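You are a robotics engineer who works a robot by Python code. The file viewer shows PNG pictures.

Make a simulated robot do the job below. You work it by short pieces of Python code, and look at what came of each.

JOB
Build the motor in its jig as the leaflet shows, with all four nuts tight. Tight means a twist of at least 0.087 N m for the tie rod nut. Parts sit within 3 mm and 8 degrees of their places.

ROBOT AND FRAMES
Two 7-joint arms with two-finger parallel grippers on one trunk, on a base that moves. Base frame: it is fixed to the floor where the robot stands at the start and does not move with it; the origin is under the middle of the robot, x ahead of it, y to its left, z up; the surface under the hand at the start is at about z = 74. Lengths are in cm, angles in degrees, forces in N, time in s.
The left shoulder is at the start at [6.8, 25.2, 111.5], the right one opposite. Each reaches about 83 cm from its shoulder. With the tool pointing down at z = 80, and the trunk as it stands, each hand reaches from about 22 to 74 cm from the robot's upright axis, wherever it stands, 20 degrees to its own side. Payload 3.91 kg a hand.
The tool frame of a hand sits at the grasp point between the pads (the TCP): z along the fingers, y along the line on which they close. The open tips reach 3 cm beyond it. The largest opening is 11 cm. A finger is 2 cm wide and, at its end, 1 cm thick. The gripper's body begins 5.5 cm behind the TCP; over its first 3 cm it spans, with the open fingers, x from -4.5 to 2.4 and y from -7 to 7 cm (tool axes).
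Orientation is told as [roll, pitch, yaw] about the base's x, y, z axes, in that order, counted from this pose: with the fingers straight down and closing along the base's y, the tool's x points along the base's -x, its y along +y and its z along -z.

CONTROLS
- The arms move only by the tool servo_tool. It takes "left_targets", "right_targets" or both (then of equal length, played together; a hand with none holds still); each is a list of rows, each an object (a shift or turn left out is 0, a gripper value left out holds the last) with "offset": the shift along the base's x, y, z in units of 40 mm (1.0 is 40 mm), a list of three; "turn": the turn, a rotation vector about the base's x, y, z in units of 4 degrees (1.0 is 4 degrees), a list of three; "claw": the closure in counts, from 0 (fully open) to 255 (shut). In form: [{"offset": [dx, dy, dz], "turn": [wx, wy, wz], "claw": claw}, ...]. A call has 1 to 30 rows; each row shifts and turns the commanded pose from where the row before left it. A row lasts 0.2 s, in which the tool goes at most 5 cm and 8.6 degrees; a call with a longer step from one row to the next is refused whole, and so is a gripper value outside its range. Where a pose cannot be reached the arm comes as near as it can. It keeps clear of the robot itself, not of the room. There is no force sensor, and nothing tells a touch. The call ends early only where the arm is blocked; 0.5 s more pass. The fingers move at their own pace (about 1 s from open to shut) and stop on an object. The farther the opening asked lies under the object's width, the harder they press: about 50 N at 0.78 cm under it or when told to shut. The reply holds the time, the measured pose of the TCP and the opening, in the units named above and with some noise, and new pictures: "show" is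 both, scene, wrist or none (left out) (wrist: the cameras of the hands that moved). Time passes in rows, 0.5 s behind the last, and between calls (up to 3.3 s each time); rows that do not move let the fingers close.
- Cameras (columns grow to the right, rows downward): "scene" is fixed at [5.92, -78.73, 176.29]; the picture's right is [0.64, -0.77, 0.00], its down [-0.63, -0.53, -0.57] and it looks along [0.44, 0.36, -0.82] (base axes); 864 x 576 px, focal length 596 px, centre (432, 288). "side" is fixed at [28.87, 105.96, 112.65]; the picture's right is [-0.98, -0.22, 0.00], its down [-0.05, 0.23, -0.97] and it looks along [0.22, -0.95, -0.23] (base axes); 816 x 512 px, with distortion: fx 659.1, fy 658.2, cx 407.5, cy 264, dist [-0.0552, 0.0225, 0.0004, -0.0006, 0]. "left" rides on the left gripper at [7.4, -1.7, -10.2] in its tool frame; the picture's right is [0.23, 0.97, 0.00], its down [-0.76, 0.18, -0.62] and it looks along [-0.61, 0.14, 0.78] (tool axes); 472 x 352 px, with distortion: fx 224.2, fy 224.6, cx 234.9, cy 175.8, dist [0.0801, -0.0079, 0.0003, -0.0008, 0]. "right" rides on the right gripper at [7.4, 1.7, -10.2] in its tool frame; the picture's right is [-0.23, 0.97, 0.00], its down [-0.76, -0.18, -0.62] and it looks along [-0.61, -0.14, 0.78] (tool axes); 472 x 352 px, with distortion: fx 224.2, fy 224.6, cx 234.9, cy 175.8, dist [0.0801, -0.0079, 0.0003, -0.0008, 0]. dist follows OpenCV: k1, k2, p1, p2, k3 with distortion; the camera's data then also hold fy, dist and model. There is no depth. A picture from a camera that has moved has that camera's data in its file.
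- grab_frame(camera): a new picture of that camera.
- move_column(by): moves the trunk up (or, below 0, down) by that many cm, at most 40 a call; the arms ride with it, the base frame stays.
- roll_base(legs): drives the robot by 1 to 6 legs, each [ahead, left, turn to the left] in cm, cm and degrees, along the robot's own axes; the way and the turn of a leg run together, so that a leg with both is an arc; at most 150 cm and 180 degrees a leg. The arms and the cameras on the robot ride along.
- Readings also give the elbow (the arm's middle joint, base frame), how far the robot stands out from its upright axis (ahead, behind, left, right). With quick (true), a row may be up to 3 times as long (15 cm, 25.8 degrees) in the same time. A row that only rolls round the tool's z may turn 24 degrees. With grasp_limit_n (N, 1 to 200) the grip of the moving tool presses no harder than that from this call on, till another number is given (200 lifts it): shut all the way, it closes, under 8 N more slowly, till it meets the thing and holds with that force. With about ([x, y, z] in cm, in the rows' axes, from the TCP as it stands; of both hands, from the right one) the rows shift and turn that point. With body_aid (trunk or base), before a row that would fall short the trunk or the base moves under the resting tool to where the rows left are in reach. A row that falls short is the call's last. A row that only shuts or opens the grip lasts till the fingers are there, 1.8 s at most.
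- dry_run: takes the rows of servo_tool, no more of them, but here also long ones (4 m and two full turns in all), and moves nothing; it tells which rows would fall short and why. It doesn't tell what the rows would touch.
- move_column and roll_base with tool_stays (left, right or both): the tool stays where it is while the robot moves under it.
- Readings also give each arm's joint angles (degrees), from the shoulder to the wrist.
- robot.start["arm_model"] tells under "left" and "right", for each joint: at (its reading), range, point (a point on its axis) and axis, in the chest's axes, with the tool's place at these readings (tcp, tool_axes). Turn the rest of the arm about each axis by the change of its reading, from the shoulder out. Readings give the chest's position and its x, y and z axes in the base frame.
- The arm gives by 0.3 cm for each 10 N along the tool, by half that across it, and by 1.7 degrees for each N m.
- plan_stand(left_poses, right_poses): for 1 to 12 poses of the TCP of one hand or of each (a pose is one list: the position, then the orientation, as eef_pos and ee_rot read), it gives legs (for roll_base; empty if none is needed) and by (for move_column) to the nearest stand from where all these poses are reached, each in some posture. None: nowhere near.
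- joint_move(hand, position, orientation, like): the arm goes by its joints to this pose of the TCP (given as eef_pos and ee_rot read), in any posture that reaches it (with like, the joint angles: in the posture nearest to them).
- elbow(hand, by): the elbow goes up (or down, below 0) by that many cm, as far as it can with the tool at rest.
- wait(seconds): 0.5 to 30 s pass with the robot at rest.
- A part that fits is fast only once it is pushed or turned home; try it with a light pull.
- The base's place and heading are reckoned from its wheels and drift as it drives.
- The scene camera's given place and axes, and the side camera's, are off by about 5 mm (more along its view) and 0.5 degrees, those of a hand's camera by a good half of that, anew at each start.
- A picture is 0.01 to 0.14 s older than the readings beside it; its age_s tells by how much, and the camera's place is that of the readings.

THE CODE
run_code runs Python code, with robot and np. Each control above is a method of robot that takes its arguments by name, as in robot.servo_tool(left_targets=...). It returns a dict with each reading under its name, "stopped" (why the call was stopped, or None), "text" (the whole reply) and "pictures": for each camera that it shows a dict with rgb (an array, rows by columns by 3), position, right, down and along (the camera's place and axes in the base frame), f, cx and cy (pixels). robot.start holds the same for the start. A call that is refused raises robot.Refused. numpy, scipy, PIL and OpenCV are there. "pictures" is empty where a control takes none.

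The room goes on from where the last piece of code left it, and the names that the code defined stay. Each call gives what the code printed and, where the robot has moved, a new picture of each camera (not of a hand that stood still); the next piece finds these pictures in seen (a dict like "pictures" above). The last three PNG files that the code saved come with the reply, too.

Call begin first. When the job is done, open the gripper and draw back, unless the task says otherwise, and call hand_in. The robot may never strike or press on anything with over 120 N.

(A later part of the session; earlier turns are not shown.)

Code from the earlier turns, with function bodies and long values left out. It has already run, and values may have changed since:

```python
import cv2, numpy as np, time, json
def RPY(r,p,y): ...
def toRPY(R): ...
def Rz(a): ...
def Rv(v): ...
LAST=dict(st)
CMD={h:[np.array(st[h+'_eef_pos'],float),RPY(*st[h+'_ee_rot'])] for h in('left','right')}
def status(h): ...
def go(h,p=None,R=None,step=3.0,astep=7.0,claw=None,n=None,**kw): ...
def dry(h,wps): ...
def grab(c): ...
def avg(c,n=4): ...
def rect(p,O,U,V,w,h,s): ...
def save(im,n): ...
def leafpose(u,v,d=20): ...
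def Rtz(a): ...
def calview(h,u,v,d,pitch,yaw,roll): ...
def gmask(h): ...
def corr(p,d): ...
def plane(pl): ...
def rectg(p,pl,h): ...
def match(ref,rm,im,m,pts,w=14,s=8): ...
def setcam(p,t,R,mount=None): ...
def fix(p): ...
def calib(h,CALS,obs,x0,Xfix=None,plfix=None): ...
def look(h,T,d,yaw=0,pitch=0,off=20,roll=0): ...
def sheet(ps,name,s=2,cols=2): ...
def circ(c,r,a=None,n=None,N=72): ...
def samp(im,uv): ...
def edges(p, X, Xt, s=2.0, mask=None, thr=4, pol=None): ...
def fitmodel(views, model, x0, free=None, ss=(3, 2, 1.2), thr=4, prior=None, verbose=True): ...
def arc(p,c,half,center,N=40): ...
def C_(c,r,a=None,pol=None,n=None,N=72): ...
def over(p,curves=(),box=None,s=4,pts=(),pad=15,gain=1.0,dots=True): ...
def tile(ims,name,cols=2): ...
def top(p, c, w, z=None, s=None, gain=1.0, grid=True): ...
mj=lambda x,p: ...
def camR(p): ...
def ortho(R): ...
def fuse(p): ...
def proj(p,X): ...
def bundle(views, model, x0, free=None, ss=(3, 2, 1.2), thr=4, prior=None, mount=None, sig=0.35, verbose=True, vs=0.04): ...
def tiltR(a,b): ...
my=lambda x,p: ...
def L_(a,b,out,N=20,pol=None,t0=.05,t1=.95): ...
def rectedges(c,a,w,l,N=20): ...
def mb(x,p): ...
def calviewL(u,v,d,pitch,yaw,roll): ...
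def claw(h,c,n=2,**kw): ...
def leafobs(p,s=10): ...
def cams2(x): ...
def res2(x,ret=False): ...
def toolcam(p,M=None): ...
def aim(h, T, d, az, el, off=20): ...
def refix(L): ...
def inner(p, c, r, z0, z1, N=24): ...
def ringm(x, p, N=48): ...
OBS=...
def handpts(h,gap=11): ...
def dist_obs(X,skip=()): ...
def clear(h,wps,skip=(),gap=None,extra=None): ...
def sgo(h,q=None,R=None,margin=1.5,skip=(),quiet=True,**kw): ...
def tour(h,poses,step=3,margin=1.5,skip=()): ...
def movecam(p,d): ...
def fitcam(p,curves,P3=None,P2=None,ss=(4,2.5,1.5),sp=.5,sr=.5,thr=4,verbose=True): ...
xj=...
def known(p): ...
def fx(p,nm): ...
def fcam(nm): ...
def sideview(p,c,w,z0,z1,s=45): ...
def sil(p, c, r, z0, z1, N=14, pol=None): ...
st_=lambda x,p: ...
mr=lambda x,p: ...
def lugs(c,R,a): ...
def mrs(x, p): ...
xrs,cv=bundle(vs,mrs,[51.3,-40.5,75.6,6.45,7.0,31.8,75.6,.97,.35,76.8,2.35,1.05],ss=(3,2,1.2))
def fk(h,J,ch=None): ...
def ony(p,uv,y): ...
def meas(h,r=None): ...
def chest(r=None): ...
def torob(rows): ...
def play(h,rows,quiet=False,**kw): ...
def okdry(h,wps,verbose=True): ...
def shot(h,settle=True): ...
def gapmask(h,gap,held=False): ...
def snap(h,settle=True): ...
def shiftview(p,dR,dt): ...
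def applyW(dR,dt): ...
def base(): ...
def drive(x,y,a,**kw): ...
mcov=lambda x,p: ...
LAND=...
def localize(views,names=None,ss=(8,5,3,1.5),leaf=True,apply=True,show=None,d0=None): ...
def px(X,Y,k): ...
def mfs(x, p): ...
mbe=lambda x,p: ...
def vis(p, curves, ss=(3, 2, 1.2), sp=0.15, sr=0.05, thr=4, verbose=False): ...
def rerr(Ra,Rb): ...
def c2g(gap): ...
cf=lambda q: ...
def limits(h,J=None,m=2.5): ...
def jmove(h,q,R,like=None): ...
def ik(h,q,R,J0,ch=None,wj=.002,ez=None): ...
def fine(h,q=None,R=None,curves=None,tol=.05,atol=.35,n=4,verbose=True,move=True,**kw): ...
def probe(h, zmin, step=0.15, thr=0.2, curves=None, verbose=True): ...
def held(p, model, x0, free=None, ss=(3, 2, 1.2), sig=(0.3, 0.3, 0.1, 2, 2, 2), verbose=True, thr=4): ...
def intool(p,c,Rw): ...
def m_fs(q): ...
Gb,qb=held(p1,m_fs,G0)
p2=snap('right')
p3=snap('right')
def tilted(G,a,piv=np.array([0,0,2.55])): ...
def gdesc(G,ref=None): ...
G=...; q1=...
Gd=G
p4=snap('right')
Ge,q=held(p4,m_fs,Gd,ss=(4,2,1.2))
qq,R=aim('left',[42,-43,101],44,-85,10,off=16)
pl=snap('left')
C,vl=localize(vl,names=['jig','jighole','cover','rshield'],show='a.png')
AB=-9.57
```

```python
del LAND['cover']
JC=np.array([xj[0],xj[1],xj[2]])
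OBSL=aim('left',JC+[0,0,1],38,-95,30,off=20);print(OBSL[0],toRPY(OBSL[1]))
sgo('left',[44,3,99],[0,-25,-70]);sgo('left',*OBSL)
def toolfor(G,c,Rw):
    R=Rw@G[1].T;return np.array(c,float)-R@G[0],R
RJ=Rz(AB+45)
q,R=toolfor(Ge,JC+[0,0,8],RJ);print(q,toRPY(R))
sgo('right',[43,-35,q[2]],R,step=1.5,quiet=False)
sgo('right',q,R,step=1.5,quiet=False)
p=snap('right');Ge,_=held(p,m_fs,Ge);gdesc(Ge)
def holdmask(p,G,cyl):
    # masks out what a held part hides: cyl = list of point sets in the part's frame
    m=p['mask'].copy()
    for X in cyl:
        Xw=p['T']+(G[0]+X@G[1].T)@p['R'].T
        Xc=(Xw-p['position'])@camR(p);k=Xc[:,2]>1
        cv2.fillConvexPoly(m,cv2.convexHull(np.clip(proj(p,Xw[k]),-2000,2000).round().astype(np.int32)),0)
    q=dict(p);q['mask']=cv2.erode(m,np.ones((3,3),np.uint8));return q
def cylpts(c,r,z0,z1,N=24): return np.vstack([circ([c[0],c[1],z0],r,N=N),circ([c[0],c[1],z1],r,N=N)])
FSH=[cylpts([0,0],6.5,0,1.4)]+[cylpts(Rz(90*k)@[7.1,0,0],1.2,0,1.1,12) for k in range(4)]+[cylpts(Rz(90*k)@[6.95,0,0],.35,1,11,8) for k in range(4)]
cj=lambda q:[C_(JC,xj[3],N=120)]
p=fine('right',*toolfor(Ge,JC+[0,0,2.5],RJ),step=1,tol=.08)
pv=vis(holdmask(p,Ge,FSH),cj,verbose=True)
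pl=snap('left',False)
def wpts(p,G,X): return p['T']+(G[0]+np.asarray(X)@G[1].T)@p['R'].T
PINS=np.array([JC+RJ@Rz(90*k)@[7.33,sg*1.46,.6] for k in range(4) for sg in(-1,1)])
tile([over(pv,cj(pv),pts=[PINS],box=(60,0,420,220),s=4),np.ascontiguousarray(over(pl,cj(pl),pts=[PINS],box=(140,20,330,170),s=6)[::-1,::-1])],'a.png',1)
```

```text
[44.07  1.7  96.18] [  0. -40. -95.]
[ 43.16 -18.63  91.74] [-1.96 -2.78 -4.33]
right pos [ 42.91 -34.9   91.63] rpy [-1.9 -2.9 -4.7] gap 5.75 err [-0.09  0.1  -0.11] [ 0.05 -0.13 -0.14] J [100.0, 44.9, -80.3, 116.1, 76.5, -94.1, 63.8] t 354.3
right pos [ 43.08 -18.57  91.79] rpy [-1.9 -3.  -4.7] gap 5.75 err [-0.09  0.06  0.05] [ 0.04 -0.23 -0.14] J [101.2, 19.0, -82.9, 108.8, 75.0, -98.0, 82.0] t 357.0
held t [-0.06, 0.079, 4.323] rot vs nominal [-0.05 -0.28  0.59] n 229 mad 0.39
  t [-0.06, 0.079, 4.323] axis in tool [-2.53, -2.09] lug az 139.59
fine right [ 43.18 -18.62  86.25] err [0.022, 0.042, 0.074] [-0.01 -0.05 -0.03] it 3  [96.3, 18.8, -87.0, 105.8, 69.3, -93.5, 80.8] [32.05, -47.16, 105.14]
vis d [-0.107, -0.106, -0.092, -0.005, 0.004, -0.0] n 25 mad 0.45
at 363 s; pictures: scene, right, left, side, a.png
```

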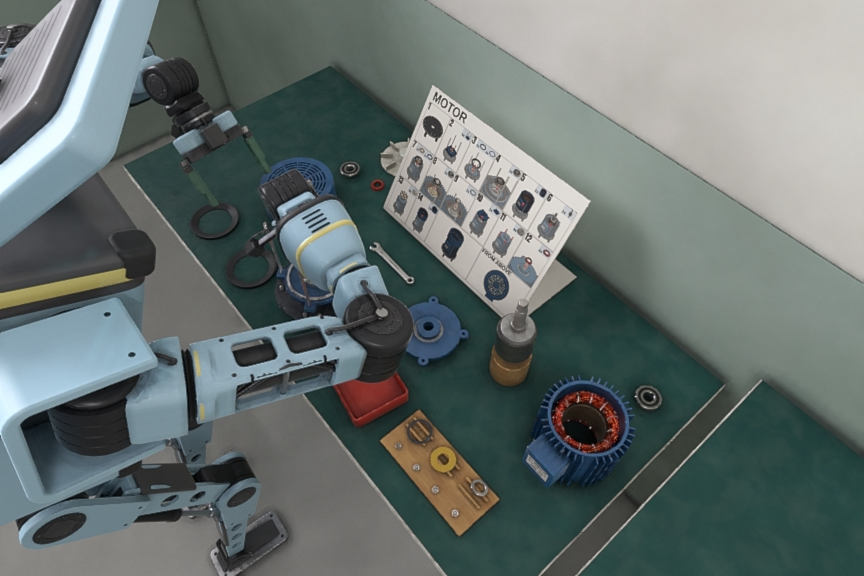

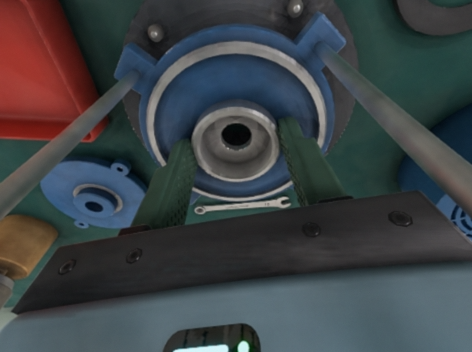

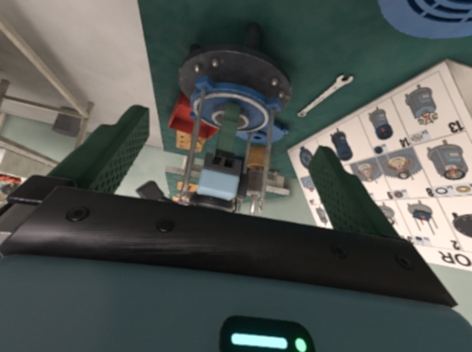

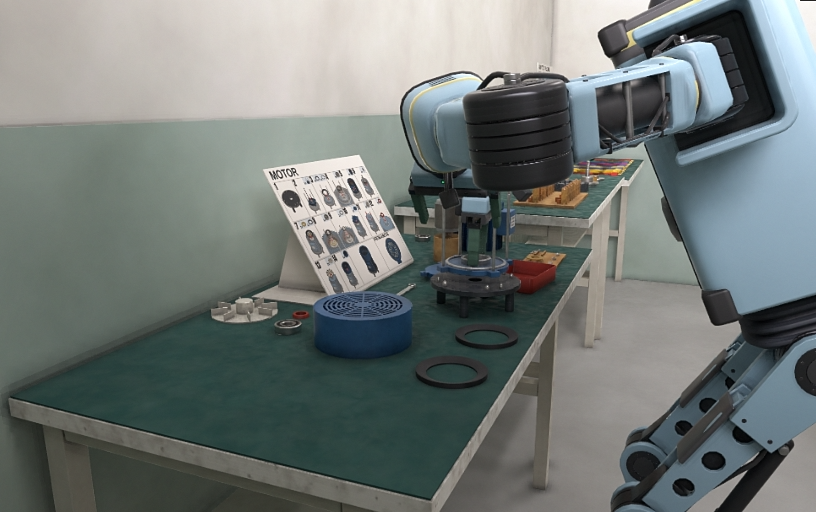

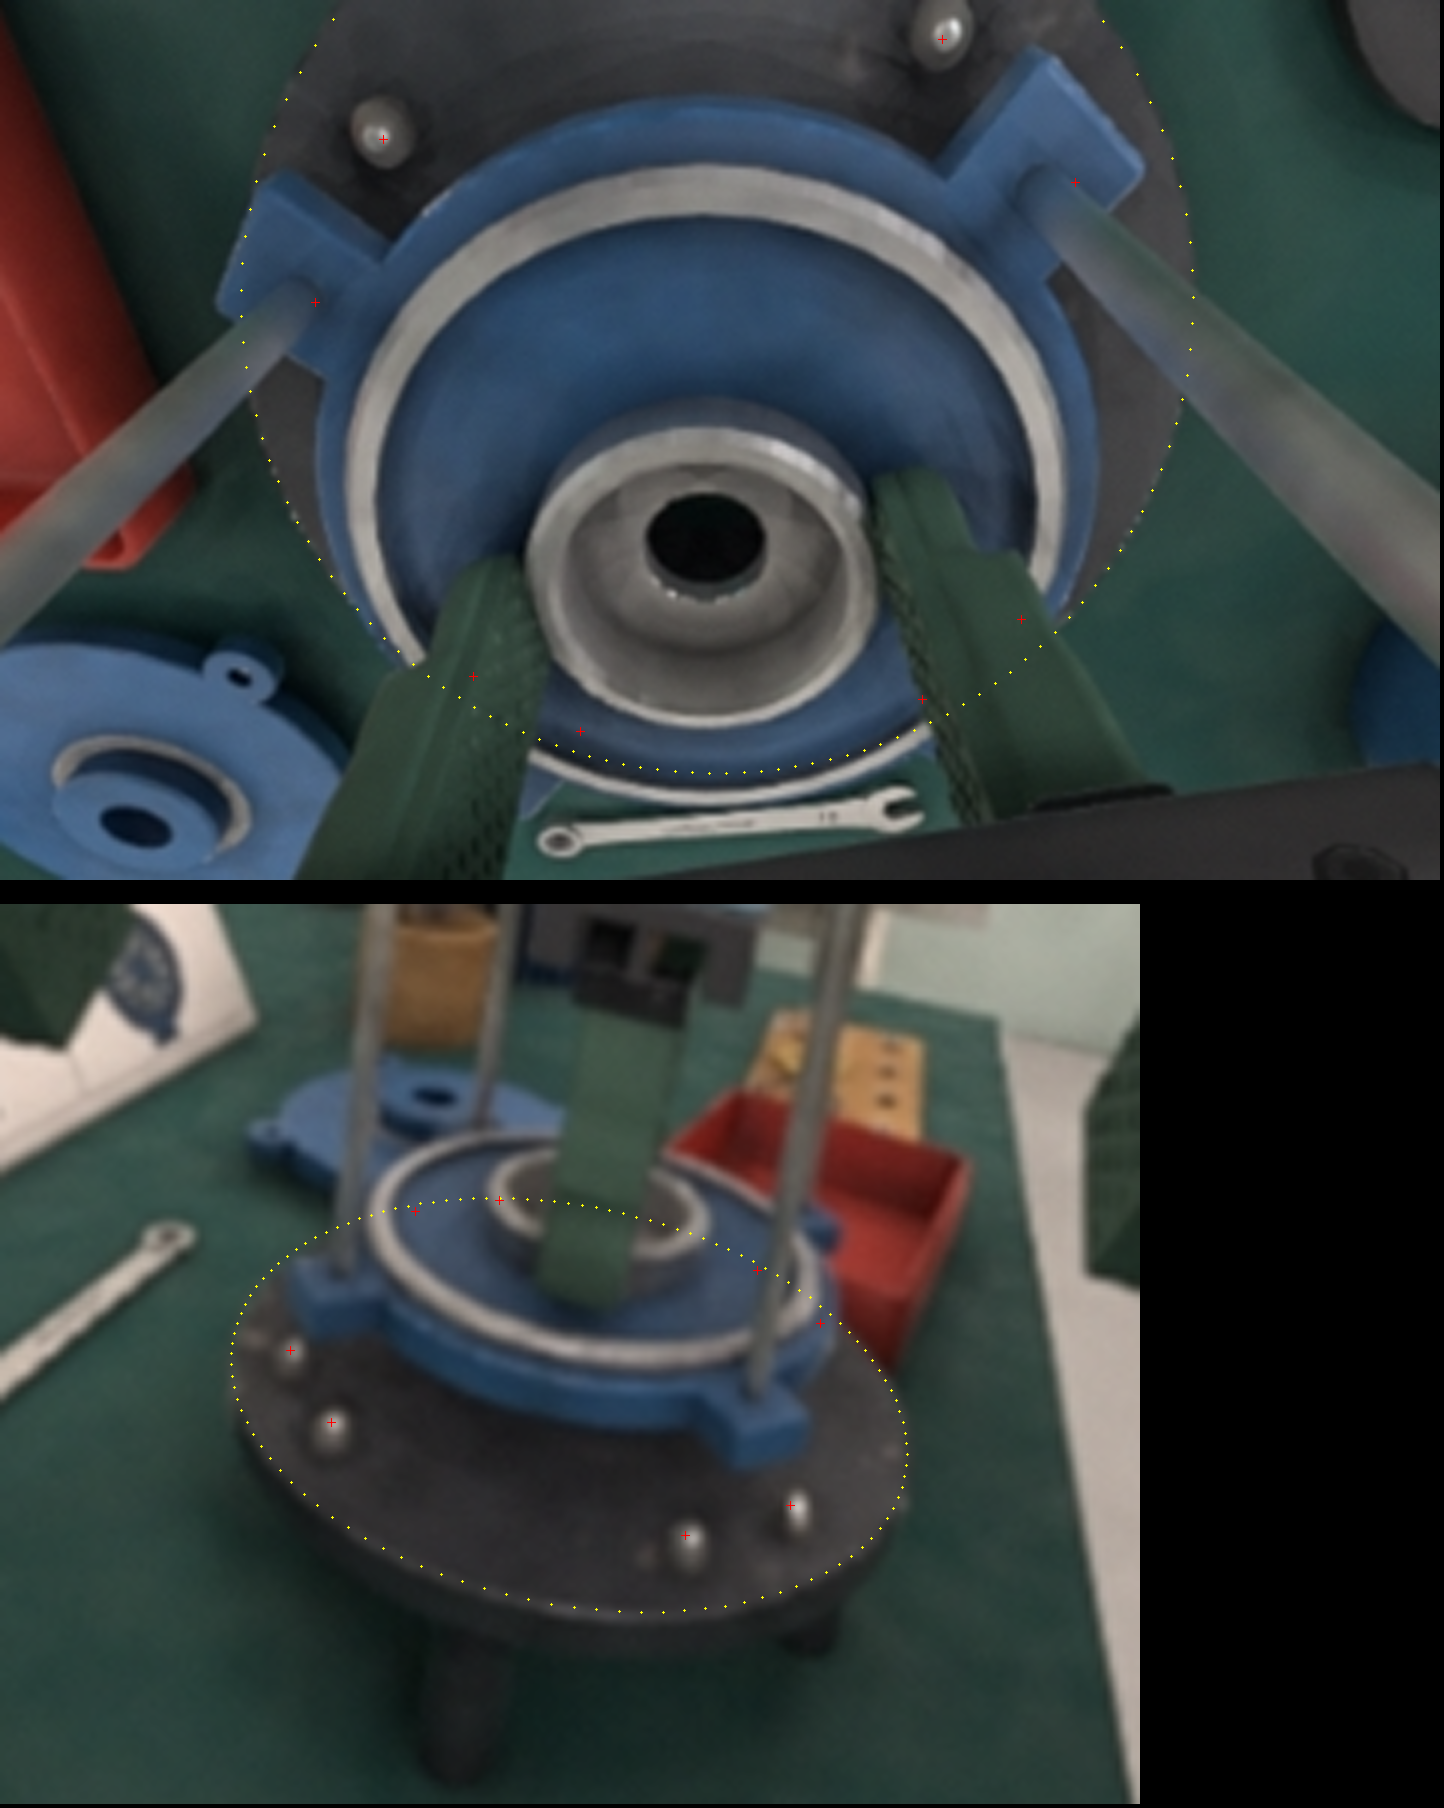

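```python
def partpose(p,G): return p['T']+p['R']@G[0],p['R']@G[1]
def cj2(q):
    return [C_(JC,xj[3],N=200)]+(mrs(xrs,q) if 'rshield' in LAND else [])
def fineheld(h,G,c,Rw,curves,hull,tol=.05,n=4,step=.5,**kw):
    q,R=toolfor(G,c,Rw)
    for i in range(n+1):
        r=go(h,q,R,quiet=True,step=step,**kw)
        if r['stopped']: raise RuntimeError('stopped')
        p=holdmask(snap(h),G,hull)
        if curves: p=vis(p,curves)
        pc,pR=partpose(p,G);e=pc-c;a=rerr(pR,Rw)
        done=np.linalg.norm(e[:2])<tol and abs(e[2])<2.5*tol and abs(a).max()<.4
        big=np.linalg.norm(e)>(.5 if i else 1.5) or limits(h,m=1)
        if not big or not i:
            da=a*np.where(abs(a)>.6,.8,np.where(abs(a)>.25,.45,0))
            CMD[h]=list(toolfor(G,np.array(c)+e*(1 if done or np.linalg.norm(e)>.15 else .7),Rv(da)@Rw))
        if done or big: break
    print('part at',np.round(pc,3).tolist(),'err',np.round(e,3).tolist(),a,'it',i,('d %s mad %.2f n %d'%(np.round(p['d'][:3],2),p['mad'],p['n']) if curves else ''),'BIG' if big else '',p['J'])
    return p
p=fineheld('right',Ge,JC+[0,0,1.2],RJ,cj2,FSH)
p=fineheld('right',Ge,JC+[0,0,.45],RJ,cj2,FSH,step=.25)
pl=snap('left',False)
tile([over(p,cj(p),pts=[PINS],box=(60,0,420,220),s=4),np.ascontiguousarray(over(pl,box=(140,20,330,170),s=6)[::-1,::-1])],'a.png',1)
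```

```text
part at [43.419, -18.676, 80.56] err [-0.006, 0.041, -0.071] [-0.16 -0.02  0.02] it 4 d [-0.08 -0.01 -0.03] mad 0.38 n 149  [95.1, 18.5, -87.8, 104.8, 67.8, -92.5, 80.3]
part at [43.433, -18.715, 79.944] err [0.008, 0.003, 0.063] [-0.01  0.06  0.18] it 0 d [-0.02 -0.05 -0.05] mad 0.36 n 154  [94.5, 18.6, -88.1, 104.5, 67.2, -91.8, 79.8]
at 370 s; pictures: scene, right, side, a.png
```

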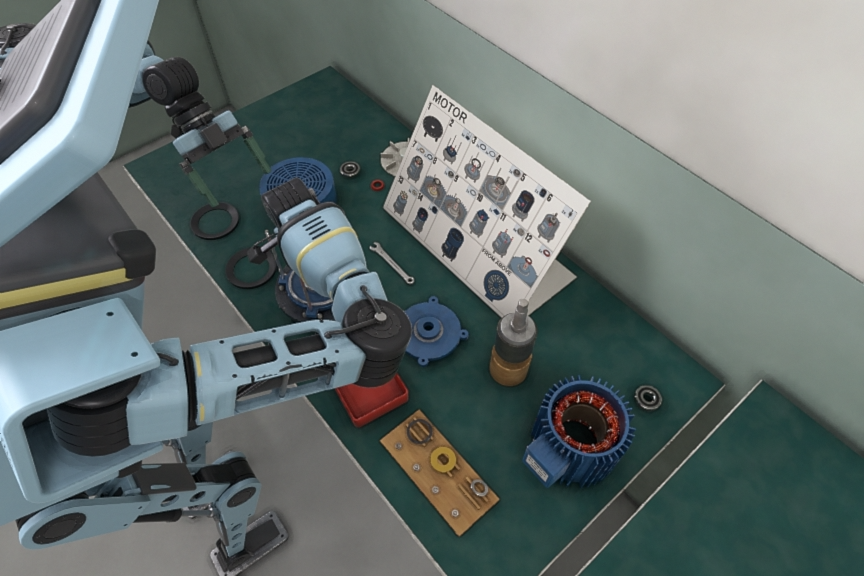

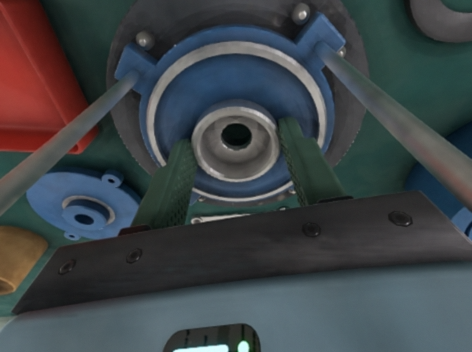

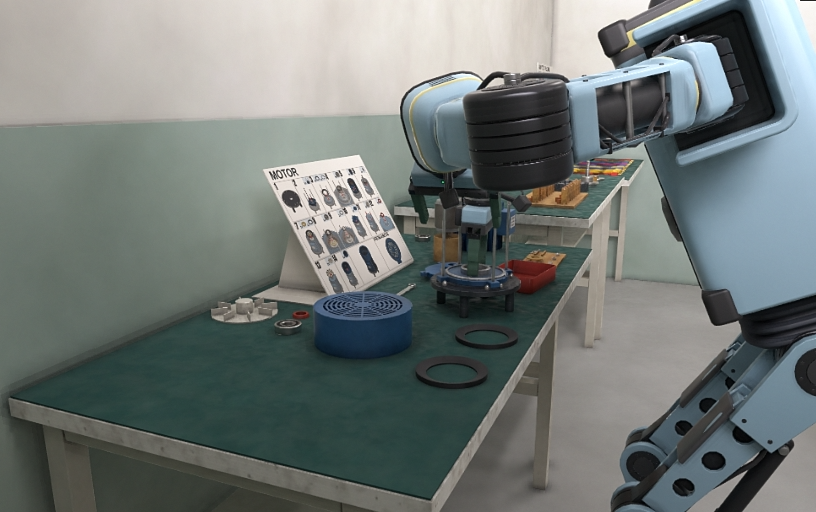

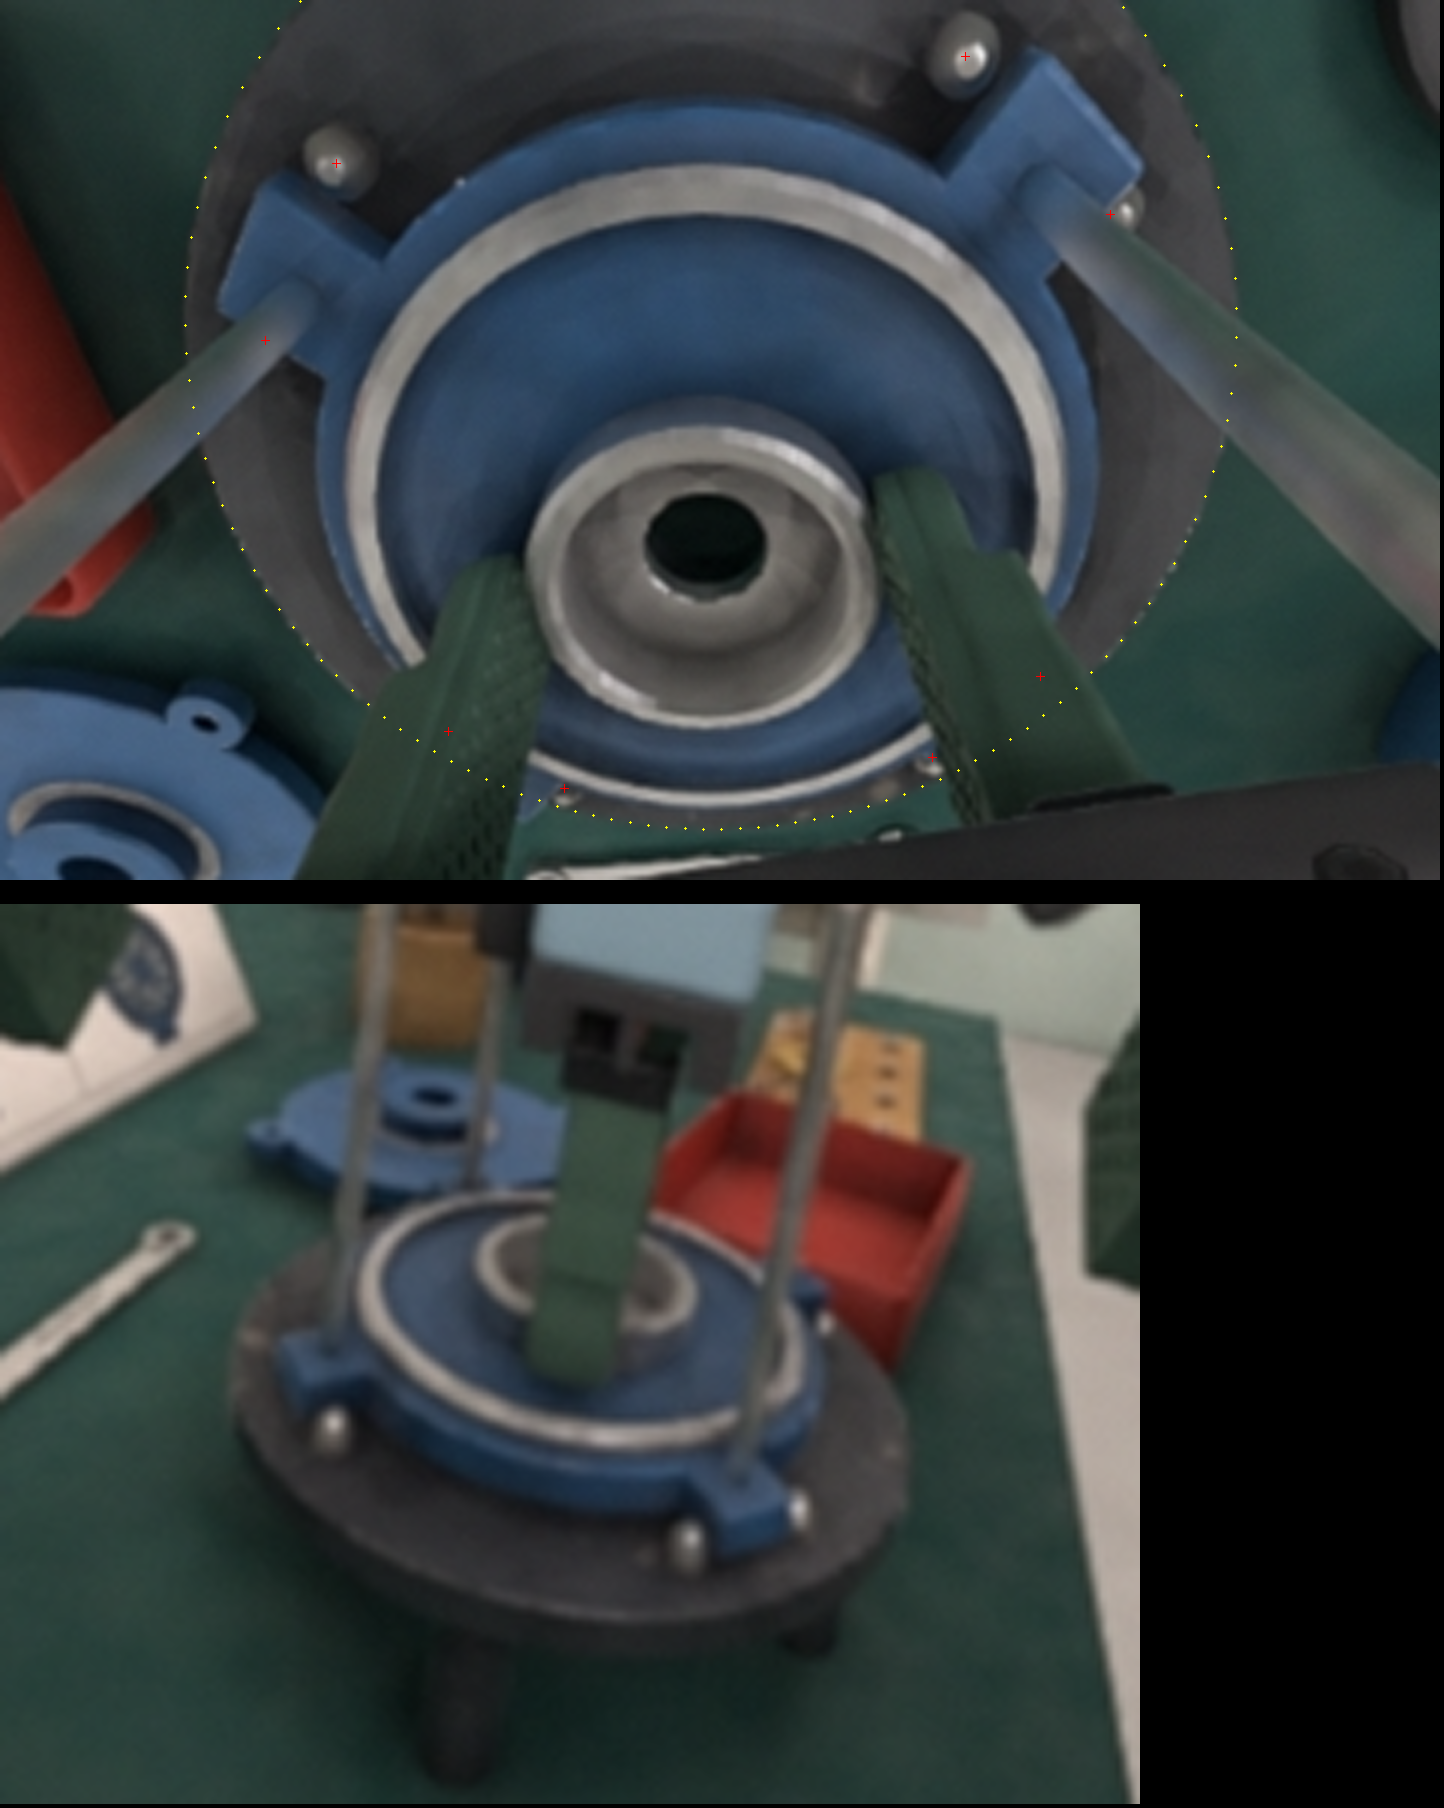

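```python
p,hit=probe('right',CMD['right'][0][2]-1.1,.15,.35)
print(hit,partpose(p,Ge)[0])
if hit:
    go('right',CMD['right'][0]+[0,0,.2],quiet=True)
    print(claw('right',c2g(7.2),2))
    p=snap('right');CMD['right']=[p['T'],p['R']]
    go('right',[*JC[:2],CMD['right'][0][2]+2],[0,0,-4.6],step=.5)
    go('right',[*JC[:2],90],step=1)
    V1=[snap('right')]
    go('right',[*JC[:2],101],step=1.5)
    V1.append(snap('right'))
    sheet([p['rgb'][:230,60:420] for p in V1],'a.png',2.5,2)
```

```text
z cmd 84.11 meas 84.21 [0.04 0.08 0.1 ] [0.15 0.1  0.48]
  z cmd 83.96 meas 84.01 [-0.08  0.12  0.05] [ 0.13 -0.03  0.26]
  z cmd 83.81 meas 83.85 [-0.01  0.13  0.04] [0.13 0.01 0.16]
  z cmd 83.66 meas 83.84 [-0.01  0.11  0.18] [0.16 0.04 0.19]
  z cmd 83.51 meas 83.84 [-0.01  0.12  0.33] [0.14 0.02 0.19]
  z cmd 83.36 meas 83.84 [0.   0.09 0.48] [ 0.25 -0.03  0.27]
True [ 43.44 -18.61  79.53]
7.25
right pos [ 43.42 -18.72  85.64] rpy [-0.1 -0.1 -4.7] gap 7.24 err [-0.01 -0.   -0.08] [-0.11 -0.09  0.13] J [95.7, 19.5, -86.5, 104.2, 71.4, -91.6, 78.1] t 375.8
right pos [ 43.19 -18.59  89.93] rpy [-0.2 -0.2 -4.7] gap 7.24 err [-0.24  0.12 -0.07] [-0.22 -0.18  0.13] J [98.9, 19.4, -83.0, 106.4, 75.4, -95.7, 79.5] t 377.4
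right pos [ 43.32 -18.52 100.91] rpy [-0.2 -0.1 -4.7] gap 7.24 err [-0.11  0.2  -0.09] [-0.21 -0.08  0.13] J [111.3, 18.8, -78.0, 106.8, 89.5, -101.5, 81.7] t 379.9
at 380 s; pictures: scene, right, side, a.png
```

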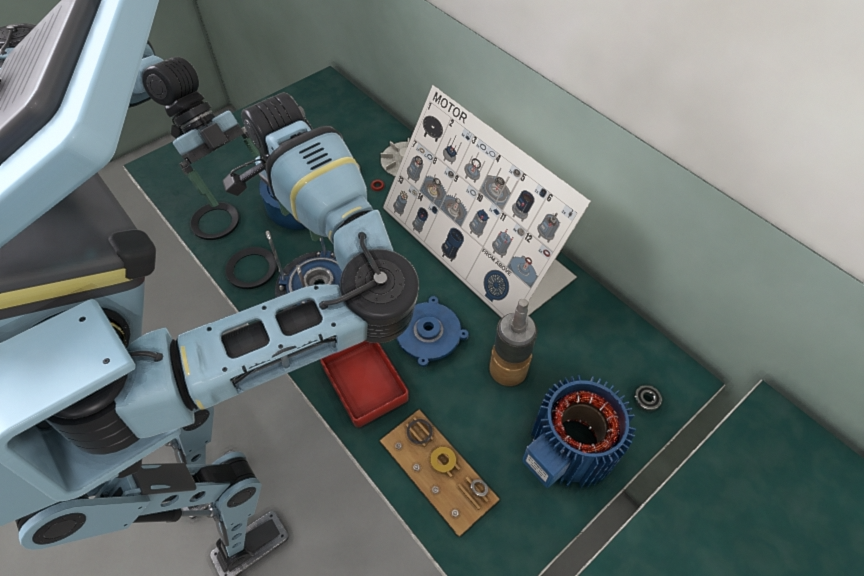

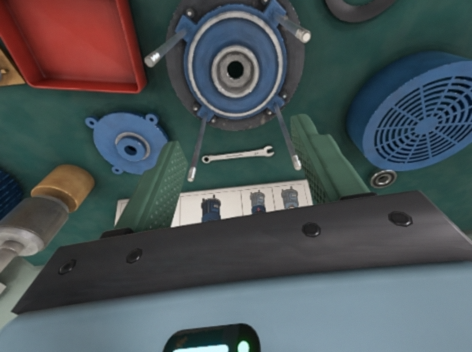

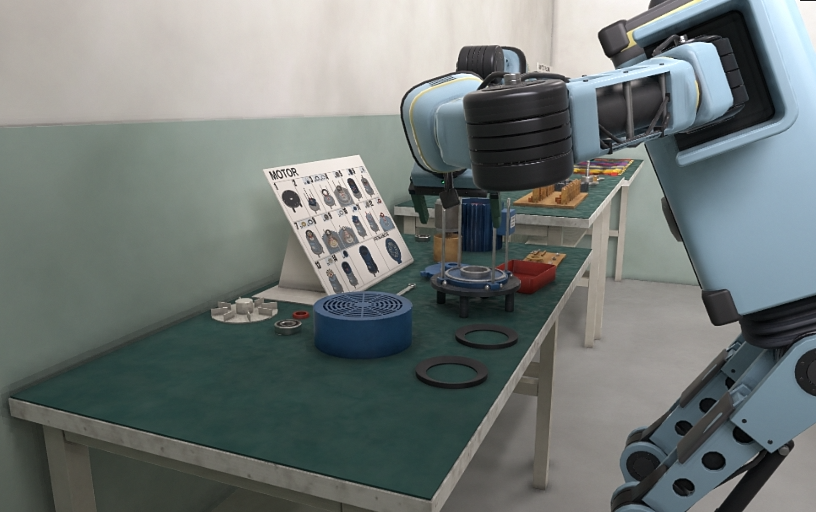

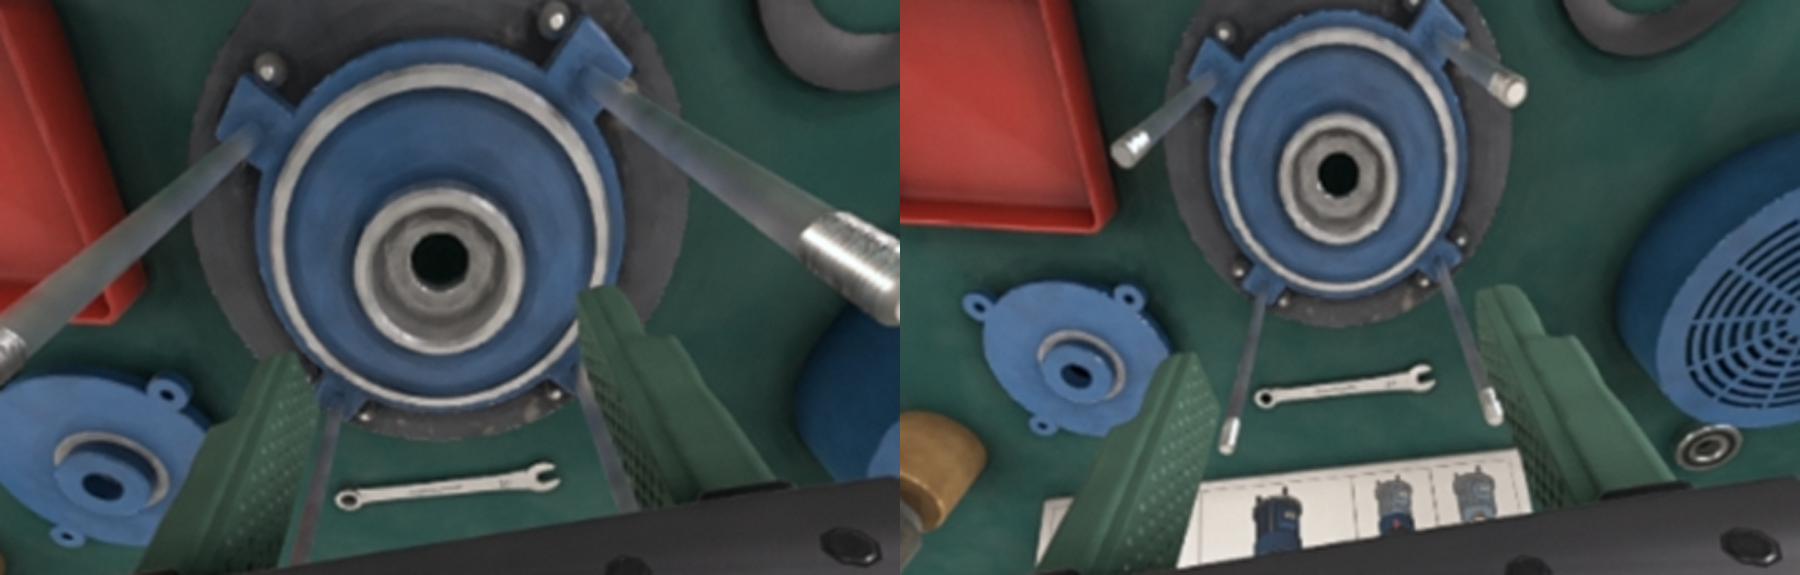

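```python
OBS['rods']=('c',JC[0],JC[1],7.3,95.2)
sgo('left',[44,12,99],[0,-25,-70])
V1+=tour('right',[([*JC[:2],100],RPY(0,0,85)),([*JC[:2],100],RPY(0,0,175))],margin=1)
go('right',[*JC[:2],100],[0,0,85],quiet=True)
go('right',[*JC[:2],89],[0,0,85],step=1.5,quiet=True);V1.append(snap('right'))
go('right',[*JC[:2],101],[0,0,85],step=1.5,quiet=True)
def mfs2(x,p):
    # 0,1 centre; 2 zs,3 rso,4 rsi; 5 zh,6 rho,7 rhi; 8 zplate, 9 rplate; 10,11,12,13 jig
    c=lambda z:np.array([x[0],x[1],z])
    return [C_(c(x[2]),x[3],arc(p,c(0),90,180,40),pol=[-.6,-.5,-.3]),C_(c(x[2]),x[4],arc(p,c(0),90,0,40),pol=[.6,.5,.3]),C_(c(x[5]),x[6],arc(p,c(0),90,180,24),pol=[-.6,-.5,-.3]),C_(c(x[5]),x[7],arc(p,c(0),90,0,24),pol=[.6,.6,.6]),
      C_(c(x[8]),x[9],arc(p,c(0),110,180,60),pol=[.3,-.2,-.9]),C_(x[10:13],x[13],arc(p,c(0),120,180,80))]
xf2,cv=bundle(V1+[pl],mfs2,[43.44,-18.65,80.9,5.84,5.39,81.55,2.9,2.38,80.4,6.4,*xj[:4]],ss=(2.5,1.5,1))
tile([over(p,mfs2(xf2,p),s=900,pad=4) for p in(cv[0],cv[4])],'a.png')
tile([top(p,[*xf2[:2],80.5],19) for p in(cv[1],cv[3])],'b.png')
```

```text
[ 43.4 -18.7 100. ] [ 0.  0. 85.] [110.5, 19.2, -79.2, 107.0, 88.6, -100.0, -8.1] [33.55, -47.43, 113.38]
[ 43.4 -18.7 100. ] [  0.   0. 175.] [111.0, 19.1, -79.8, 106.8, 89.1, -99.6, -98.0] [33.56, -47.39, 113.92]
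fit [43.436, -18.589, 81.073, 5.785, 5.347, 81.772, 2.873, 2.35, 80.73, 6.366, 43.406, -18.61, 79.781, 8.711] 
 sd [0.017, 0.018, 0.035, 0.01, 0.007, 0.038, 0.009, 0.006, 0.038, 0.011, 0.019, 0.019, 0.04, 0.013] n [213, 250, 242, 237, 203, 188] mad px 0.214 view corr [0.071, 0.028, 0.076, 0.032, 0.021, 0.01]
at 396 s; pictures: scene, right, left, side, a.png, b.png
```

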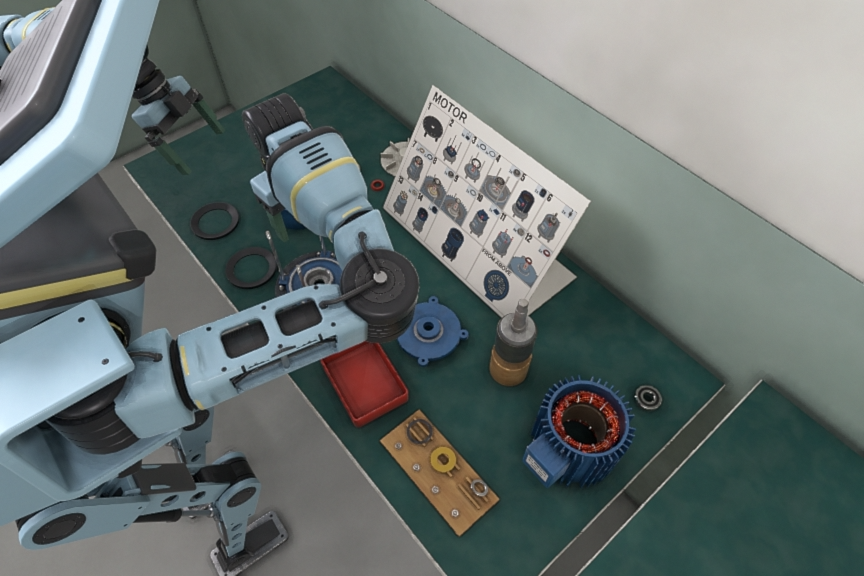

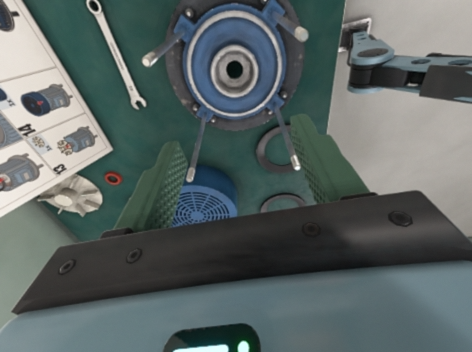

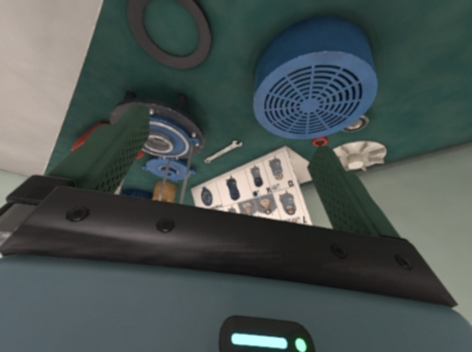

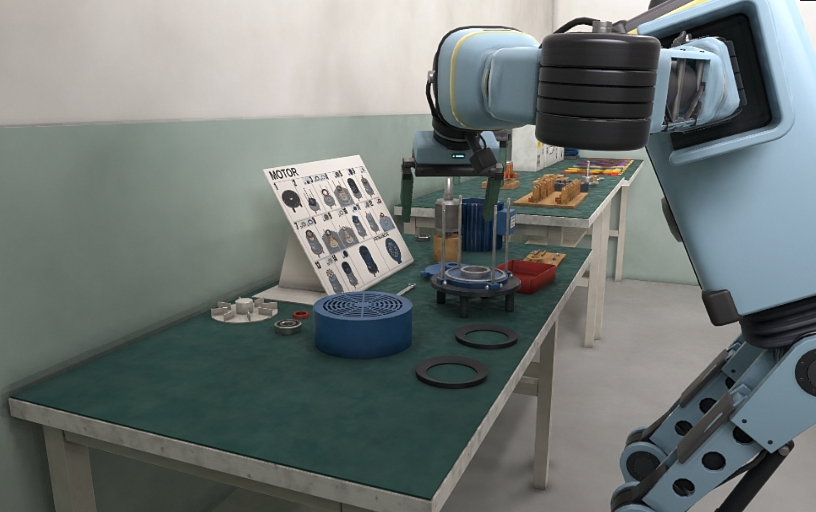

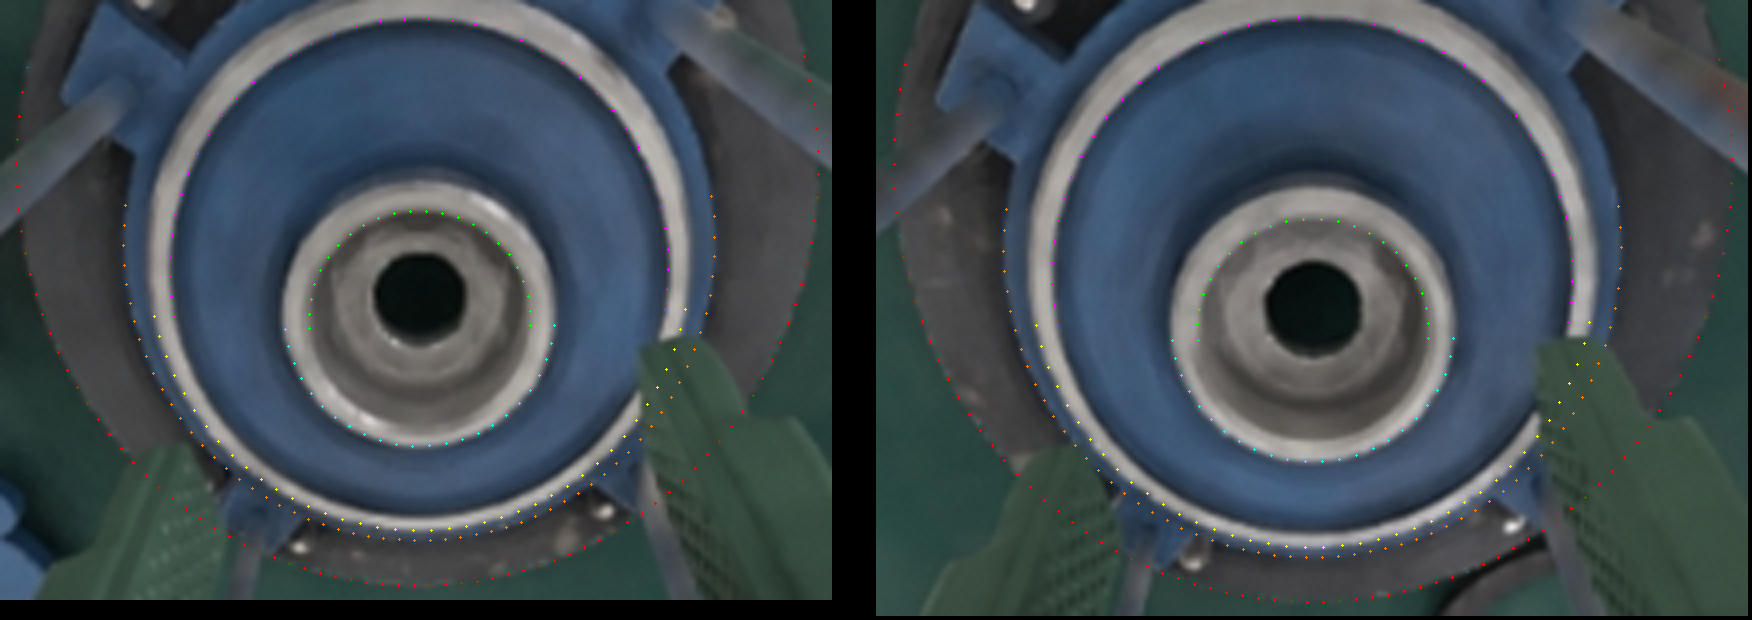

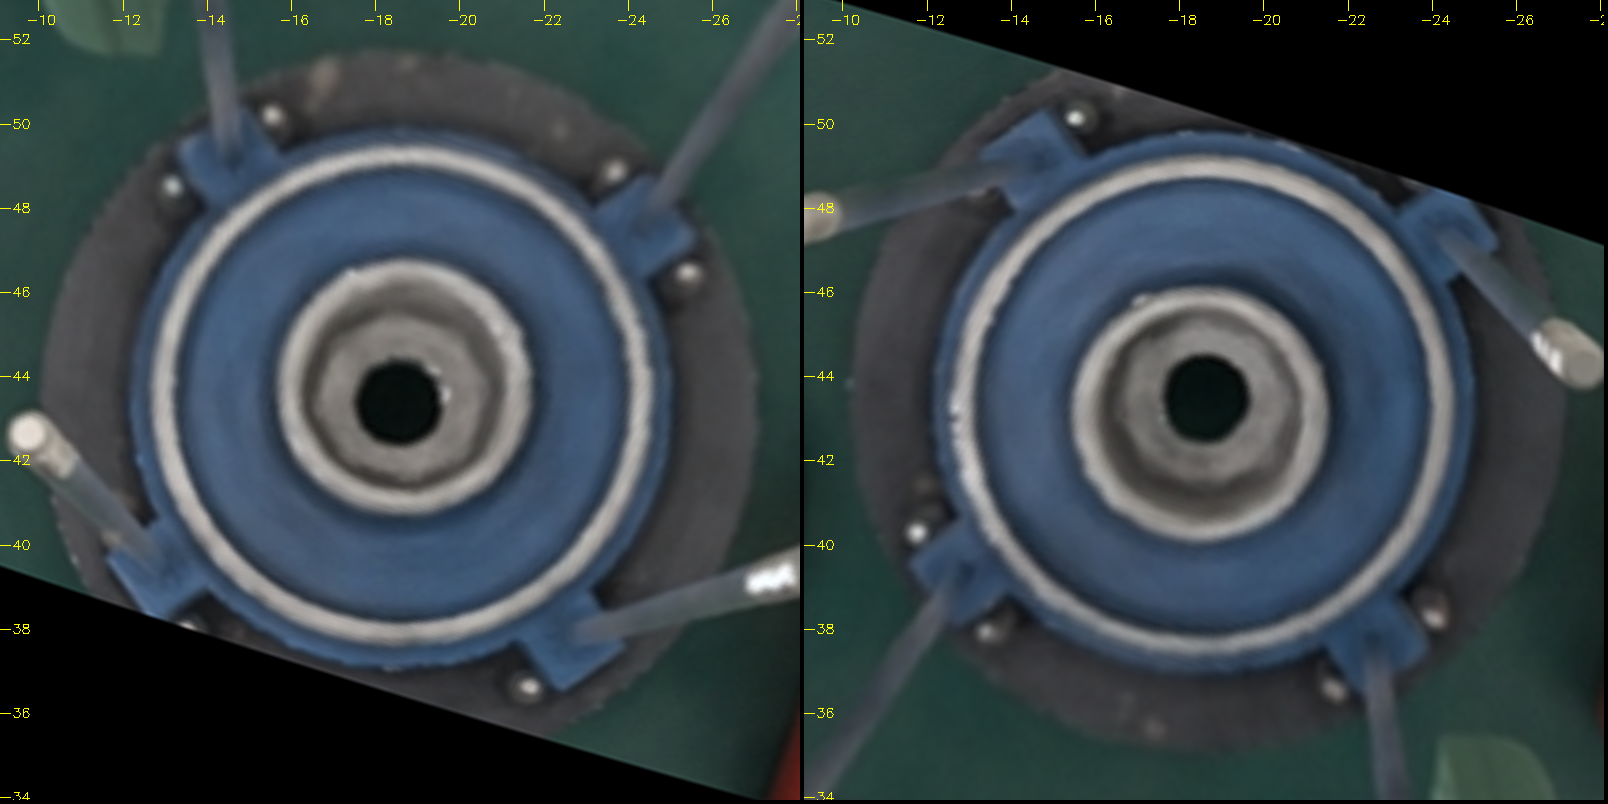

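```python
sgo('right',[40,-42,103],[0,0,-4.6],claw=0)
RB=np.array([39.17,-1.0,74.6])
sgo('left',[39.5,3,92],[0,0,-50])
VRB=tour('left',[([*RB[:2],86],RPY(0,0,-14.6)),([*RB[:2],86],RPY(0,0,-104.6)),([*RB[:2],81],RPY(0,0,-104.6)),([RB[0]+2,RB[1],82],RPY(0,0,-14.6))],margin=1)
claw('left',c2g(3))
p=fine('left',[*RB[:2],77.8],[0,0,-14.6],tol=.1,step=1)
p,hit=probe('left',76.3,.15,.4)
go('left',CMD['left'][0]+[0,0,3],quiet=True)
def ring2(x,p,N=60):
    c=np.array(x[:3]);return [C_(c,x[3],arc(p,c,90,180,N//2),pol=[-.9,.2,0]),C_(c,x[4],arc(p,c,80,0,N//2),pol=[.9,-.2,0])]
xrb,cv=bundle(VRB,ring2,[*RB,5.35,3.95],ss=(3,2,1.2))
tile([over(p,ring2(xrb,p),s=800,gain=1.6,pad=20) for p in cv],'a.png')
```

```text
[39.2 -1.  86. ] [  0.    0.  -14.6] [91.9, 39.3, -84.6, 129.0, 69.8, -93.8, 83.7] [41.09, 29.83, 104.25]
[39.2 -1.  86. ] [   0.     0.  -104.6] [98.6, 39.3, -93.1, 128.4, 71.6, -87.4, -4.2] [41.93, 29.42, 107.6]
[39.2 -1.  81. ] [   0.     0.  -104.6] [94.4, 38.5, -97.5, 124.4, 65.0, -82.8, -5.5] [41.2, 29.21, 105.14]
[41.2 -1.  82. ] [  0.    0.  -14.6] [85.0, 38.8, -83.9, 122.2, 63.5, -91.4, 77.6] [39.72, 29.48, 101.77]
fine left [39.17 -1.   77.8 ] err [0.019, -0.056, 0.007] [ 0.4  -0.04  0.02] it 4  [81.1, 37.9, -88.1, 120.8, 57.2, -87.7, 79.0] [39.03, 29.58, 99.78]
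  z cmd 77.65 meas 77.79 [-0.    0.    0.13] [-0.05  0.01  0.12]
  z cmd 77.50 meas 77.79 [-0.    0.    0.28] [-0.04  0.07  0.13]
  z cmd 77.35 meas 77.78 [-0.   -0.    0.43] [ 0.04 -0.04  0.13]
fit [39.091, -0.904, 74.38, 5.593, 3.836] 
 sd [0.024, 0.026, 0.087, 0.029, 0.015] n [60, 57, 56, 56] mad px 0.382 view corr [0.037, 0.029, 0.029, 0.007, 0.003, 0.0]
at 420 s; pictures: scene, right, left, side, a.png
```

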